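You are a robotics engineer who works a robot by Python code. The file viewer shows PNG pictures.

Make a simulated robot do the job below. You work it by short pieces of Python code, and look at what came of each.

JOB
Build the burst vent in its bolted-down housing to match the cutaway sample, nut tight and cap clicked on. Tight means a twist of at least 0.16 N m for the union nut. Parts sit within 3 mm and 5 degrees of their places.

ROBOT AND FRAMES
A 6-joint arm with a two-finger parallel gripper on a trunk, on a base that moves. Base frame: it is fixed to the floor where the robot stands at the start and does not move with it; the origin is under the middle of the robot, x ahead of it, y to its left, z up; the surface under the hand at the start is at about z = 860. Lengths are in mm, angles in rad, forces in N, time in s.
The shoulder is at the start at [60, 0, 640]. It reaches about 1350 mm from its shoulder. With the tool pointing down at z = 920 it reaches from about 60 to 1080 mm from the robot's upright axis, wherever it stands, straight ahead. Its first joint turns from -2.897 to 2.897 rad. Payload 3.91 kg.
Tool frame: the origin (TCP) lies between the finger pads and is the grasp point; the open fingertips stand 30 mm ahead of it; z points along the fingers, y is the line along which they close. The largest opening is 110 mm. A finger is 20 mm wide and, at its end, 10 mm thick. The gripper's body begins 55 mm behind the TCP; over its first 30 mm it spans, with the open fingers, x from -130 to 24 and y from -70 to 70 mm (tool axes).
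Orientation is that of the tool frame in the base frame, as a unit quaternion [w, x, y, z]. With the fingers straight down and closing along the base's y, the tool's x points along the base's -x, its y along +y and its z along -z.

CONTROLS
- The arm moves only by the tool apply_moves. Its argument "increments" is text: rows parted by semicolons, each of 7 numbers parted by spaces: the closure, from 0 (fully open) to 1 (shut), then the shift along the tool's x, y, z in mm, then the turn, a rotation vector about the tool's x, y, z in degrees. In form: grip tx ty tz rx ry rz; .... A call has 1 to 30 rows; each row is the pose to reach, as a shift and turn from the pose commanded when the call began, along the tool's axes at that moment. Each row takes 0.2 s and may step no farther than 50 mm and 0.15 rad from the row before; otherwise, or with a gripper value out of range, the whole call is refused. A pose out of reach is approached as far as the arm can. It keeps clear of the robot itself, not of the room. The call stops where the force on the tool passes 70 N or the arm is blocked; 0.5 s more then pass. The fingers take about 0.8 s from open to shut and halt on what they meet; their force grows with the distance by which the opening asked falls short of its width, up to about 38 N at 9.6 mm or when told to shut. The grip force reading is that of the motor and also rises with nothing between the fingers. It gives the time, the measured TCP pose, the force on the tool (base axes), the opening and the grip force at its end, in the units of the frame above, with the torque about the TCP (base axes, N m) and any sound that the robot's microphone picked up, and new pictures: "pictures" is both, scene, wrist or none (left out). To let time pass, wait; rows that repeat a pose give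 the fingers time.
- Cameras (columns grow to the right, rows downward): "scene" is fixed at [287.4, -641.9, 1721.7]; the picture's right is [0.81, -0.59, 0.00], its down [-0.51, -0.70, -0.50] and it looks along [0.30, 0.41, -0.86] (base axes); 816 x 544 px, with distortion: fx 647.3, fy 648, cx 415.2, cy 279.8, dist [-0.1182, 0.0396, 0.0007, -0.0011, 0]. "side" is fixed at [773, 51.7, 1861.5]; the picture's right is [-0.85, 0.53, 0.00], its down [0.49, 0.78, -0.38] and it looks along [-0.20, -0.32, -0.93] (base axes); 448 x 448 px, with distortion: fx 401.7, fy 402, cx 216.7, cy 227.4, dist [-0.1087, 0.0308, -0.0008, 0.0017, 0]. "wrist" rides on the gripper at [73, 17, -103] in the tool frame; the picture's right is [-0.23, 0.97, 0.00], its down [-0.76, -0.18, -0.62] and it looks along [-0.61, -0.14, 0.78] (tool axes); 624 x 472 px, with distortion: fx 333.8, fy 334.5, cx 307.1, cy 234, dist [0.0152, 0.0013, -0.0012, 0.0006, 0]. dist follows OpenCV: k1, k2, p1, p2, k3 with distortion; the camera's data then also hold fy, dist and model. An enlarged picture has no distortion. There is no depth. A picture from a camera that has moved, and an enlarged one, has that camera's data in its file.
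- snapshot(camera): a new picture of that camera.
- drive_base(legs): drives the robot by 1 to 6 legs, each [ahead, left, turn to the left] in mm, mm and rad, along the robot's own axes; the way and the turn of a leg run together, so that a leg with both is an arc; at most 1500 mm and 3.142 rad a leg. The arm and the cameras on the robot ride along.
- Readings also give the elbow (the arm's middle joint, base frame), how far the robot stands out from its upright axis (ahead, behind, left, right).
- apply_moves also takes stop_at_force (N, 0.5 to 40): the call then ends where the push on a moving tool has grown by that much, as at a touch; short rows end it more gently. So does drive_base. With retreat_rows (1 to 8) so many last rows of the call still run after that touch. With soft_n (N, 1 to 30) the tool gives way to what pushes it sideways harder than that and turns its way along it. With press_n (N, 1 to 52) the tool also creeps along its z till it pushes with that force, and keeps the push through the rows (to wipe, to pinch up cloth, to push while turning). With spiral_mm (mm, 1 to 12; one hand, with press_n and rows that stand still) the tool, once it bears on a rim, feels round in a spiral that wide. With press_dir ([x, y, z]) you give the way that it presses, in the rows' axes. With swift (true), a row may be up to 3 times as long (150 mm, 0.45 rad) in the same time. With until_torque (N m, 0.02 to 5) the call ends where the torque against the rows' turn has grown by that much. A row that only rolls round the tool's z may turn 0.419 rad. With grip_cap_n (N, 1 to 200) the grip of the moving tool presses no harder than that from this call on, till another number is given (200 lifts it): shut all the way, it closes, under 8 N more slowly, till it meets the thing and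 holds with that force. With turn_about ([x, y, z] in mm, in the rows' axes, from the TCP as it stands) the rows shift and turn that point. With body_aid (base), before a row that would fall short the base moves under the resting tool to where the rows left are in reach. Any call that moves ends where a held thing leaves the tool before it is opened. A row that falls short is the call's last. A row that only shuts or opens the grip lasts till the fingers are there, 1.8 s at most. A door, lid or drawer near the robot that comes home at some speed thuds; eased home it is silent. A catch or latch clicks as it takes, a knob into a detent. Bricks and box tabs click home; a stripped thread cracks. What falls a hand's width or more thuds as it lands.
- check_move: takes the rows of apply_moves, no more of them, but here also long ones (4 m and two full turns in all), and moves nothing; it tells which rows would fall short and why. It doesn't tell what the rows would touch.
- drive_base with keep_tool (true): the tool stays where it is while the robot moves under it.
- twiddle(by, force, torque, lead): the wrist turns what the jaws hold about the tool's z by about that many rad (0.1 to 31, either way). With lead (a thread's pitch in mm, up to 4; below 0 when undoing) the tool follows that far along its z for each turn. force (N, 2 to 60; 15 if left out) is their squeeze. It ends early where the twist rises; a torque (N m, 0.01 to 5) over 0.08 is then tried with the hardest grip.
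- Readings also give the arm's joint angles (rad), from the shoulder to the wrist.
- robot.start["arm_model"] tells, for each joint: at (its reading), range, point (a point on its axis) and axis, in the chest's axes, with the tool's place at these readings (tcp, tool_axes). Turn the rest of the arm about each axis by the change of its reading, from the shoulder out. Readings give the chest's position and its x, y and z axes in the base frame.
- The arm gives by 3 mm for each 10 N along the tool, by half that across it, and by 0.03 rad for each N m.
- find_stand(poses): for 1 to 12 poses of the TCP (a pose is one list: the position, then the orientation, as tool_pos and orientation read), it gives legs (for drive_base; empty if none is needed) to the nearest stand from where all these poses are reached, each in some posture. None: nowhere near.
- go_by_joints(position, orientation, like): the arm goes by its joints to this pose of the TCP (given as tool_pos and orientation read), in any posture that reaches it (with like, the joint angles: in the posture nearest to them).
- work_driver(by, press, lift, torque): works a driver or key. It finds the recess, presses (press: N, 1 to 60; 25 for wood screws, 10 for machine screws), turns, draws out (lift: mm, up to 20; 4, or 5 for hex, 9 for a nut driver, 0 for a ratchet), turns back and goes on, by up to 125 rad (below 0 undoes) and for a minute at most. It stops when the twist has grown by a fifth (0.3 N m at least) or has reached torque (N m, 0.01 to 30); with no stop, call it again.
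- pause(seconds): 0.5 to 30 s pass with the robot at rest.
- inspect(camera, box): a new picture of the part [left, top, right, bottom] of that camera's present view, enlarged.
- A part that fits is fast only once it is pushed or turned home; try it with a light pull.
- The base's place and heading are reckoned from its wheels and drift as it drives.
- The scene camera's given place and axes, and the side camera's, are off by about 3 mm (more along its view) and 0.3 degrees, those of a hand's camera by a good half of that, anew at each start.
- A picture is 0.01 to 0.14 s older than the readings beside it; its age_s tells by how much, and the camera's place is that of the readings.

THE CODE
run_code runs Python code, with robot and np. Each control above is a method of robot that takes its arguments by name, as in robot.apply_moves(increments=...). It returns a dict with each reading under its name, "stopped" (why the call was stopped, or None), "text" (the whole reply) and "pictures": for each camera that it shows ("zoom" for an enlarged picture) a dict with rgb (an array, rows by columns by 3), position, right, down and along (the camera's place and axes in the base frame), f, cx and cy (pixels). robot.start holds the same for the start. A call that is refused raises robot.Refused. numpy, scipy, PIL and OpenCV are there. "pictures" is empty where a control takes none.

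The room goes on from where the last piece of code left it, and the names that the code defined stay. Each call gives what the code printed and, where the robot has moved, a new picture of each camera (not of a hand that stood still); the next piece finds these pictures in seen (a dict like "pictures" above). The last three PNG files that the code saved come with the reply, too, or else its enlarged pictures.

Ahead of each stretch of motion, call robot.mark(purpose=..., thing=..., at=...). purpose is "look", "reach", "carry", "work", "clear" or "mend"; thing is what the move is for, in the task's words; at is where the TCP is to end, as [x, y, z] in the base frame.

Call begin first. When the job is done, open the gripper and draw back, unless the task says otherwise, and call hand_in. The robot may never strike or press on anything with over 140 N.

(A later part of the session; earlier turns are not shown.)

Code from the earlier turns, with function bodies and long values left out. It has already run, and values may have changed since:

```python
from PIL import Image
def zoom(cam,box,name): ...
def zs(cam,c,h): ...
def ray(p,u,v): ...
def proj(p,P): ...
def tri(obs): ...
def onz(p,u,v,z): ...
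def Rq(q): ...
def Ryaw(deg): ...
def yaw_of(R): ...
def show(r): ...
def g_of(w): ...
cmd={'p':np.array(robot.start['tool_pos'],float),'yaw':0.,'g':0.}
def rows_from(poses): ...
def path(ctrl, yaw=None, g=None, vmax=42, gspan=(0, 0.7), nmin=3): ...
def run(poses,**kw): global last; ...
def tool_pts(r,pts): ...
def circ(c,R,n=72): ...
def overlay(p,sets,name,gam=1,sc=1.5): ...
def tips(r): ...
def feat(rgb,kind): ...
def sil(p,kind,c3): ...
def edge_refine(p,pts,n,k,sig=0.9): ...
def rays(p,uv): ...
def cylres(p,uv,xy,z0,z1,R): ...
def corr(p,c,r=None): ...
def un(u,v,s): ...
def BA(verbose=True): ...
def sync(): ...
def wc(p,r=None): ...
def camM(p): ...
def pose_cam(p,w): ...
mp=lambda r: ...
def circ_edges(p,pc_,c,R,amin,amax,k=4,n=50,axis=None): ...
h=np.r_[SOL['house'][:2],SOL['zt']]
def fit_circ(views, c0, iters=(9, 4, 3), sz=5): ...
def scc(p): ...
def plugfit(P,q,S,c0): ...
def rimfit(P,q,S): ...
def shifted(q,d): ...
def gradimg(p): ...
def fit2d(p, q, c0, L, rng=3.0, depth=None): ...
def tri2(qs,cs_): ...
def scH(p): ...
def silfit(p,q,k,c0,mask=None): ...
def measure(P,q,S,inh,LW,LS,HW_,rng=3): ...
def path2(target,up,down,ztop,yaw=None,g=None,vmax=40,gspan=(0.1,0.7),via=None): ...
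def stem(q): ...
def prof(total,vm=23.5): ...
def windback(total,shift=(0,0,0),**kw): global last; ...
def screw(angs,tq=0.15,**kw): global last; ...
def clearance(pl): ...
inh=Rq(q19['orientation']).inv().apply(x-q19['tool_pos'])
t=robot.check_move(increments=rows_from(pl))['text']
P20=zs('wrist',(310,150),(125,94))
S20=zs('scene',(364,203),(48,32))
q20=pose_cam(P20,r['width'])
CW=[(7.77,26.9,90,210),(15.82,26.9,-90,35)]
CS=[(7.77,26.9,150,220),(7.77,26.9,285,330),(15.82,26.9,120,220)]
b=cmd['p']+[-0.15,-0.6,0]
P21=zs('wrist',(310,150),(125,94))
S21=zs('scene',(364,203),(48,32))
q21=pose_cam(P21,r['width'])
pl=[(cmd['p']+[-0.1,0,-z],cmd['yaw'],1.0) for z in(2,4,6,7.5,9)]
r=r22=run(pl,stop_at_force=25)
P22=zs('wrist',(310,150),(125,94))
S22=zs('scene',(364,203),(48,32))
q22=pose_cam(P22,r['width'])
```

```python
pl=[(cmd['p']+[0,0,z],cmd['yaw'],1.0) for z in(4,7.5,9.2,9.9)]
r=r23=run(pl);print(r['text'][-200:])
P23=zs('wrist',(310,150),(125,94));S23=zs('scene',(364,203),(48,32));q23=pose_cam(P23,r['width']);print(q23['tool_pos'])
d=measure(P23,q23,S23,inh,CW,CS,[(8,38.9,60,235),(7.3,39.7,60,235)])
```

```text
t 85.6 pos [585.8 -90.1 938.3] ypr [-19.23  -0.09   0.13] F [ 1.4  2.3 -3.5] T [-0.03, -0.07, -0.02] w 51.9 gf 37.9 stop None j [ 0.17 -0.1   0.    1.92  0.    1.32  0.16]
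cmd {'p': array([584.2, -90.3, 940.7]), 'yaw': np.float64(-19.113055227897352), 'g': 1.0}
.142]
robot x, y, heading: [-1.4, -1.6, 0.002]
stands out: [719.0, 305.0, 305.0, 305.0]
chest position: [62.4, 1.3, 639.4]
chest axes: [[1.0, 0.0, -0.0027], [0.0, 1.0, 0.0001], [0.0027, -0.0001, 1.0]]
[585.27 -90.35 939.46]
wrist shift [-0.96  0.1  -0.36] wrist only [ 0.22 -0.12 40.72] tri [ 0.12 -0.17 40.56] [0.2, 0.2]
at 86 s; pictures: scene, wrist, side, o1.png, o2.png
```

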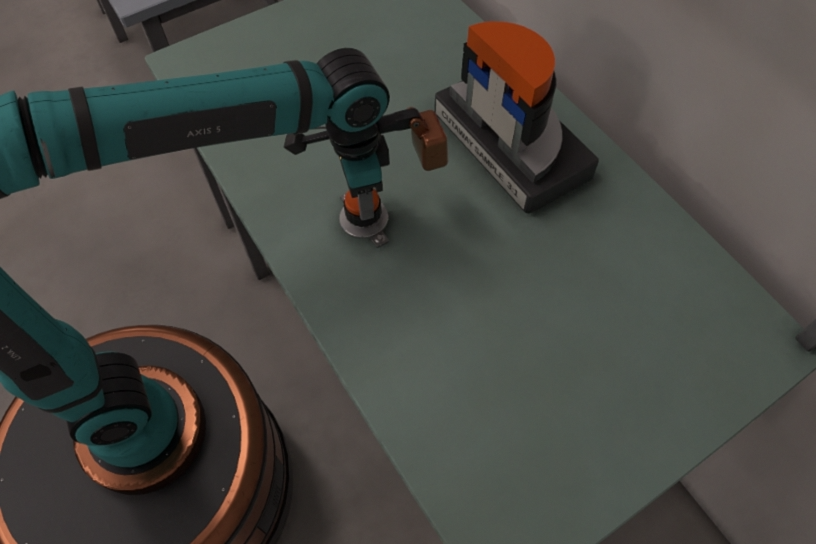

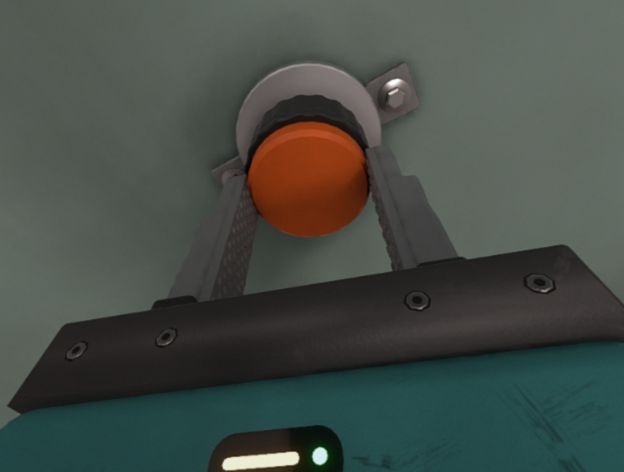

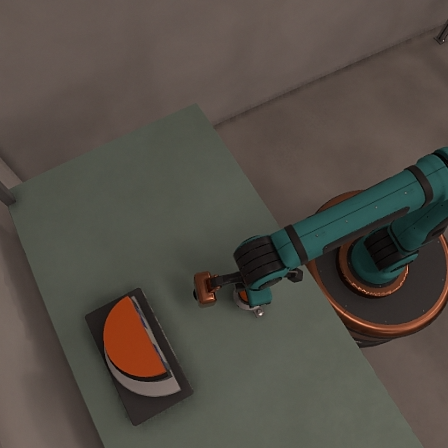

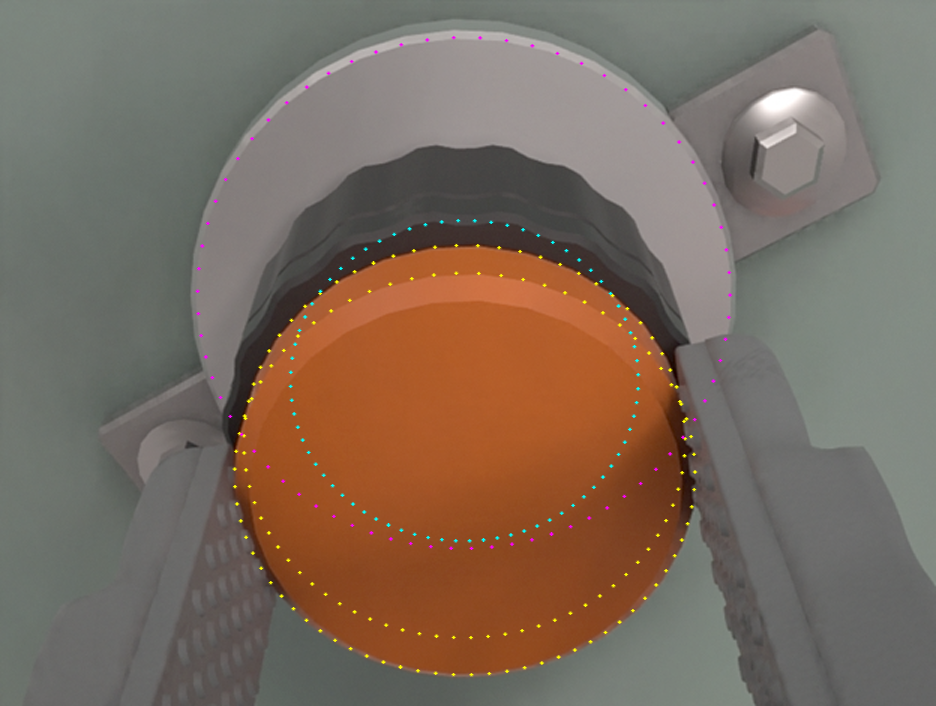

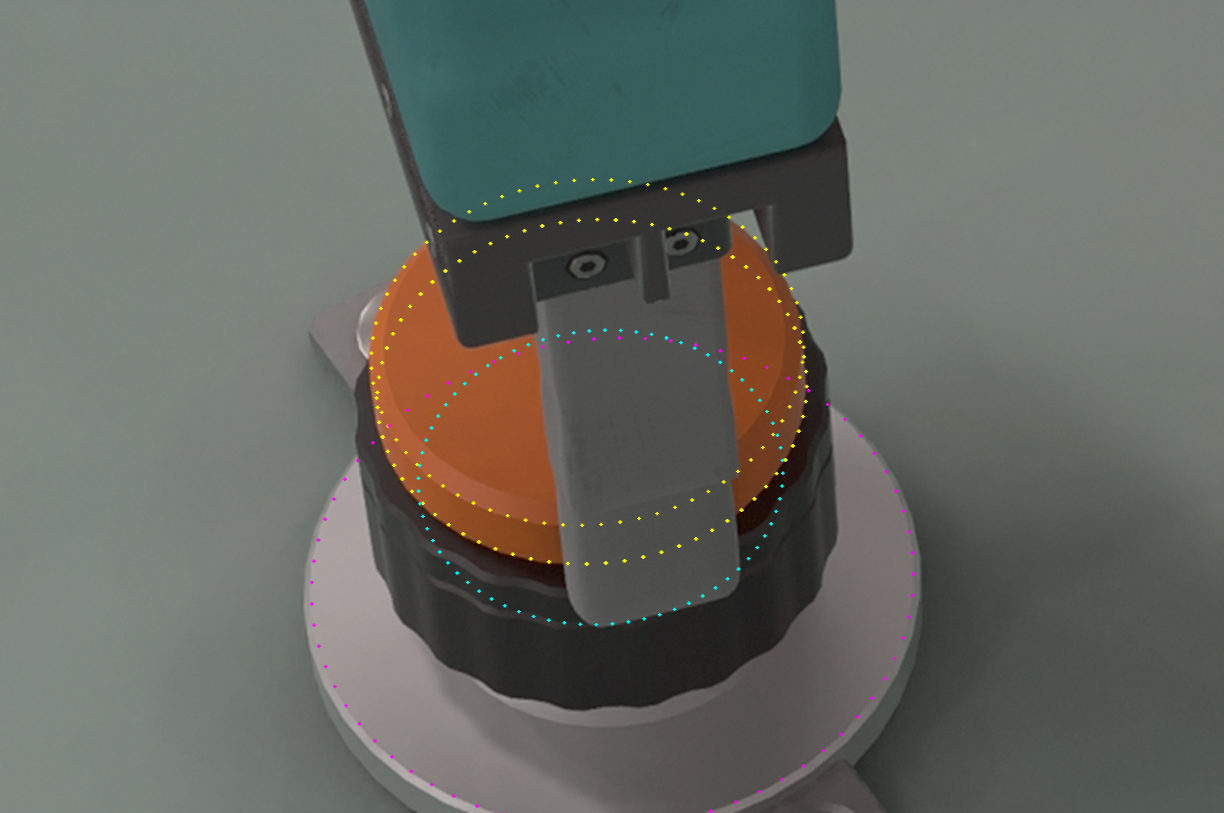

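```python
robot.mark(purpose='clear',thing='cap',at=[584.2,-90.3,1080])
sv=dict(cmd);cmd['g']=g_of(74);pl=path([[584.2,-90.3,1080]],g=0.);cmd.update(sv)
r=run([(cmd['p'],cmd['yaw'],g_of(74))]+pl);print(r['text'][-120:])
Sf=zs('scene',(364,208),(48,32));Pf=zs('wrist',(310,75),(60,45));qf=pose_cam(Pf,110)
X=silfit(Sf,scH(Sf),'cap',h+[0,0,40.5]);o,dd=ray(scH(Sf),*proj(scH(Sf),X)[0]);t=((h-o)[:2]@dd[:2])/(dd[:2]@dd[:2]);print(o+t*dd-h)
Image.fromarray(Sf['rgb']).save('o1.png');Image.fromarray(Pf['rgb']).save('o2.png')
```

```text
t 87.6 pos [ 583.9  -91.2 1078.4] ypr [-19.23   0.02   0.11] F [ 0.5 -0.1 -0.1] T [0.01, 0.01, -0.03] w 110.1 gf 0.1 stop None j [ 0.17 -0.11  0.    1.67  0.    1.58  0.16]
cmd {'p': array([ 584.2,  -90.3, 1080. ]), 'yaw': np.float64(-19.113055227897352), 'g': np.float64(0.0)}
 305.0]
chest position: [62.3, 1.2, 639.4]
chest axes: [[1.0, 0.0, -0.0025], [0.0, 1.0, 0.0003], [0.0025, -0.0003, 1.0]]
mad 0.06757601409948677
[ 0.08 -0.04 40.25]
at 88 s; pictures: scene, wrist, side, o1.png, o2.png
```

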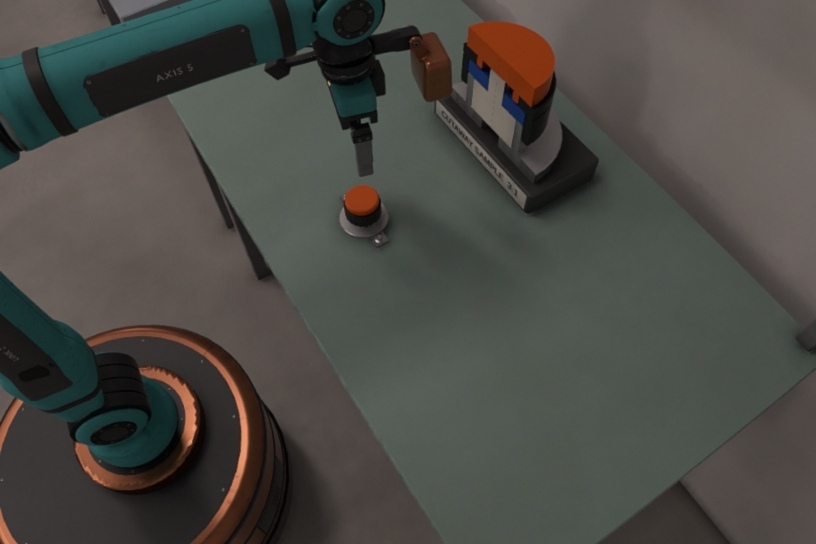

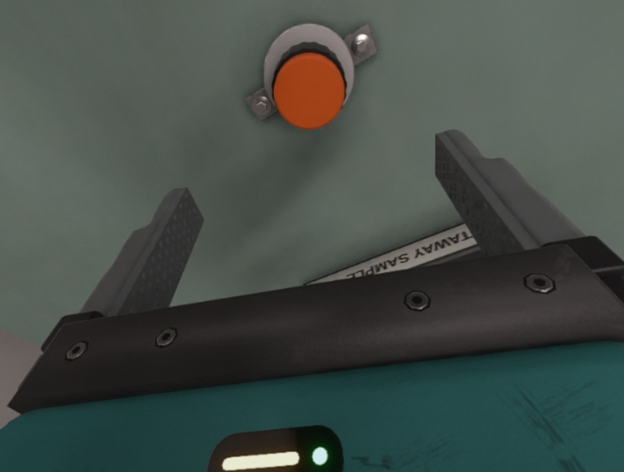

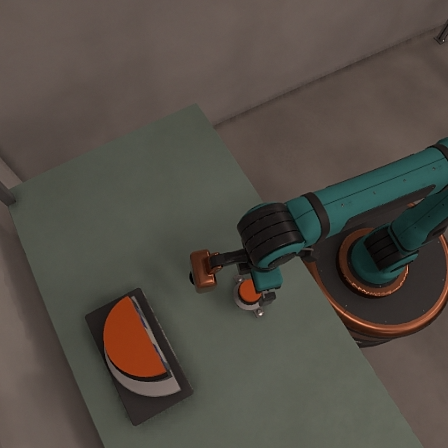

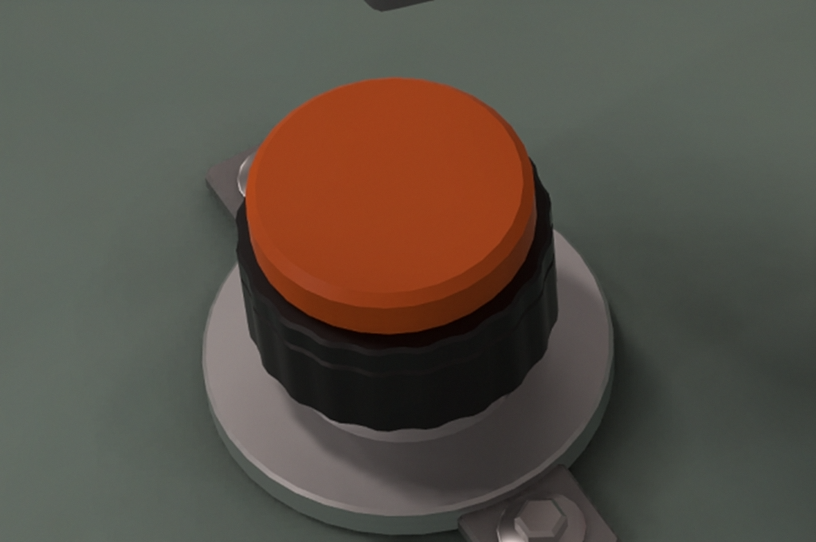

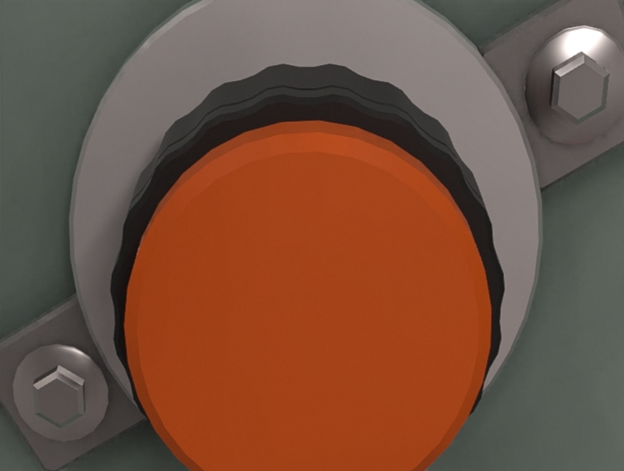

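Request:
hand_in()

```text
Handed in.
```

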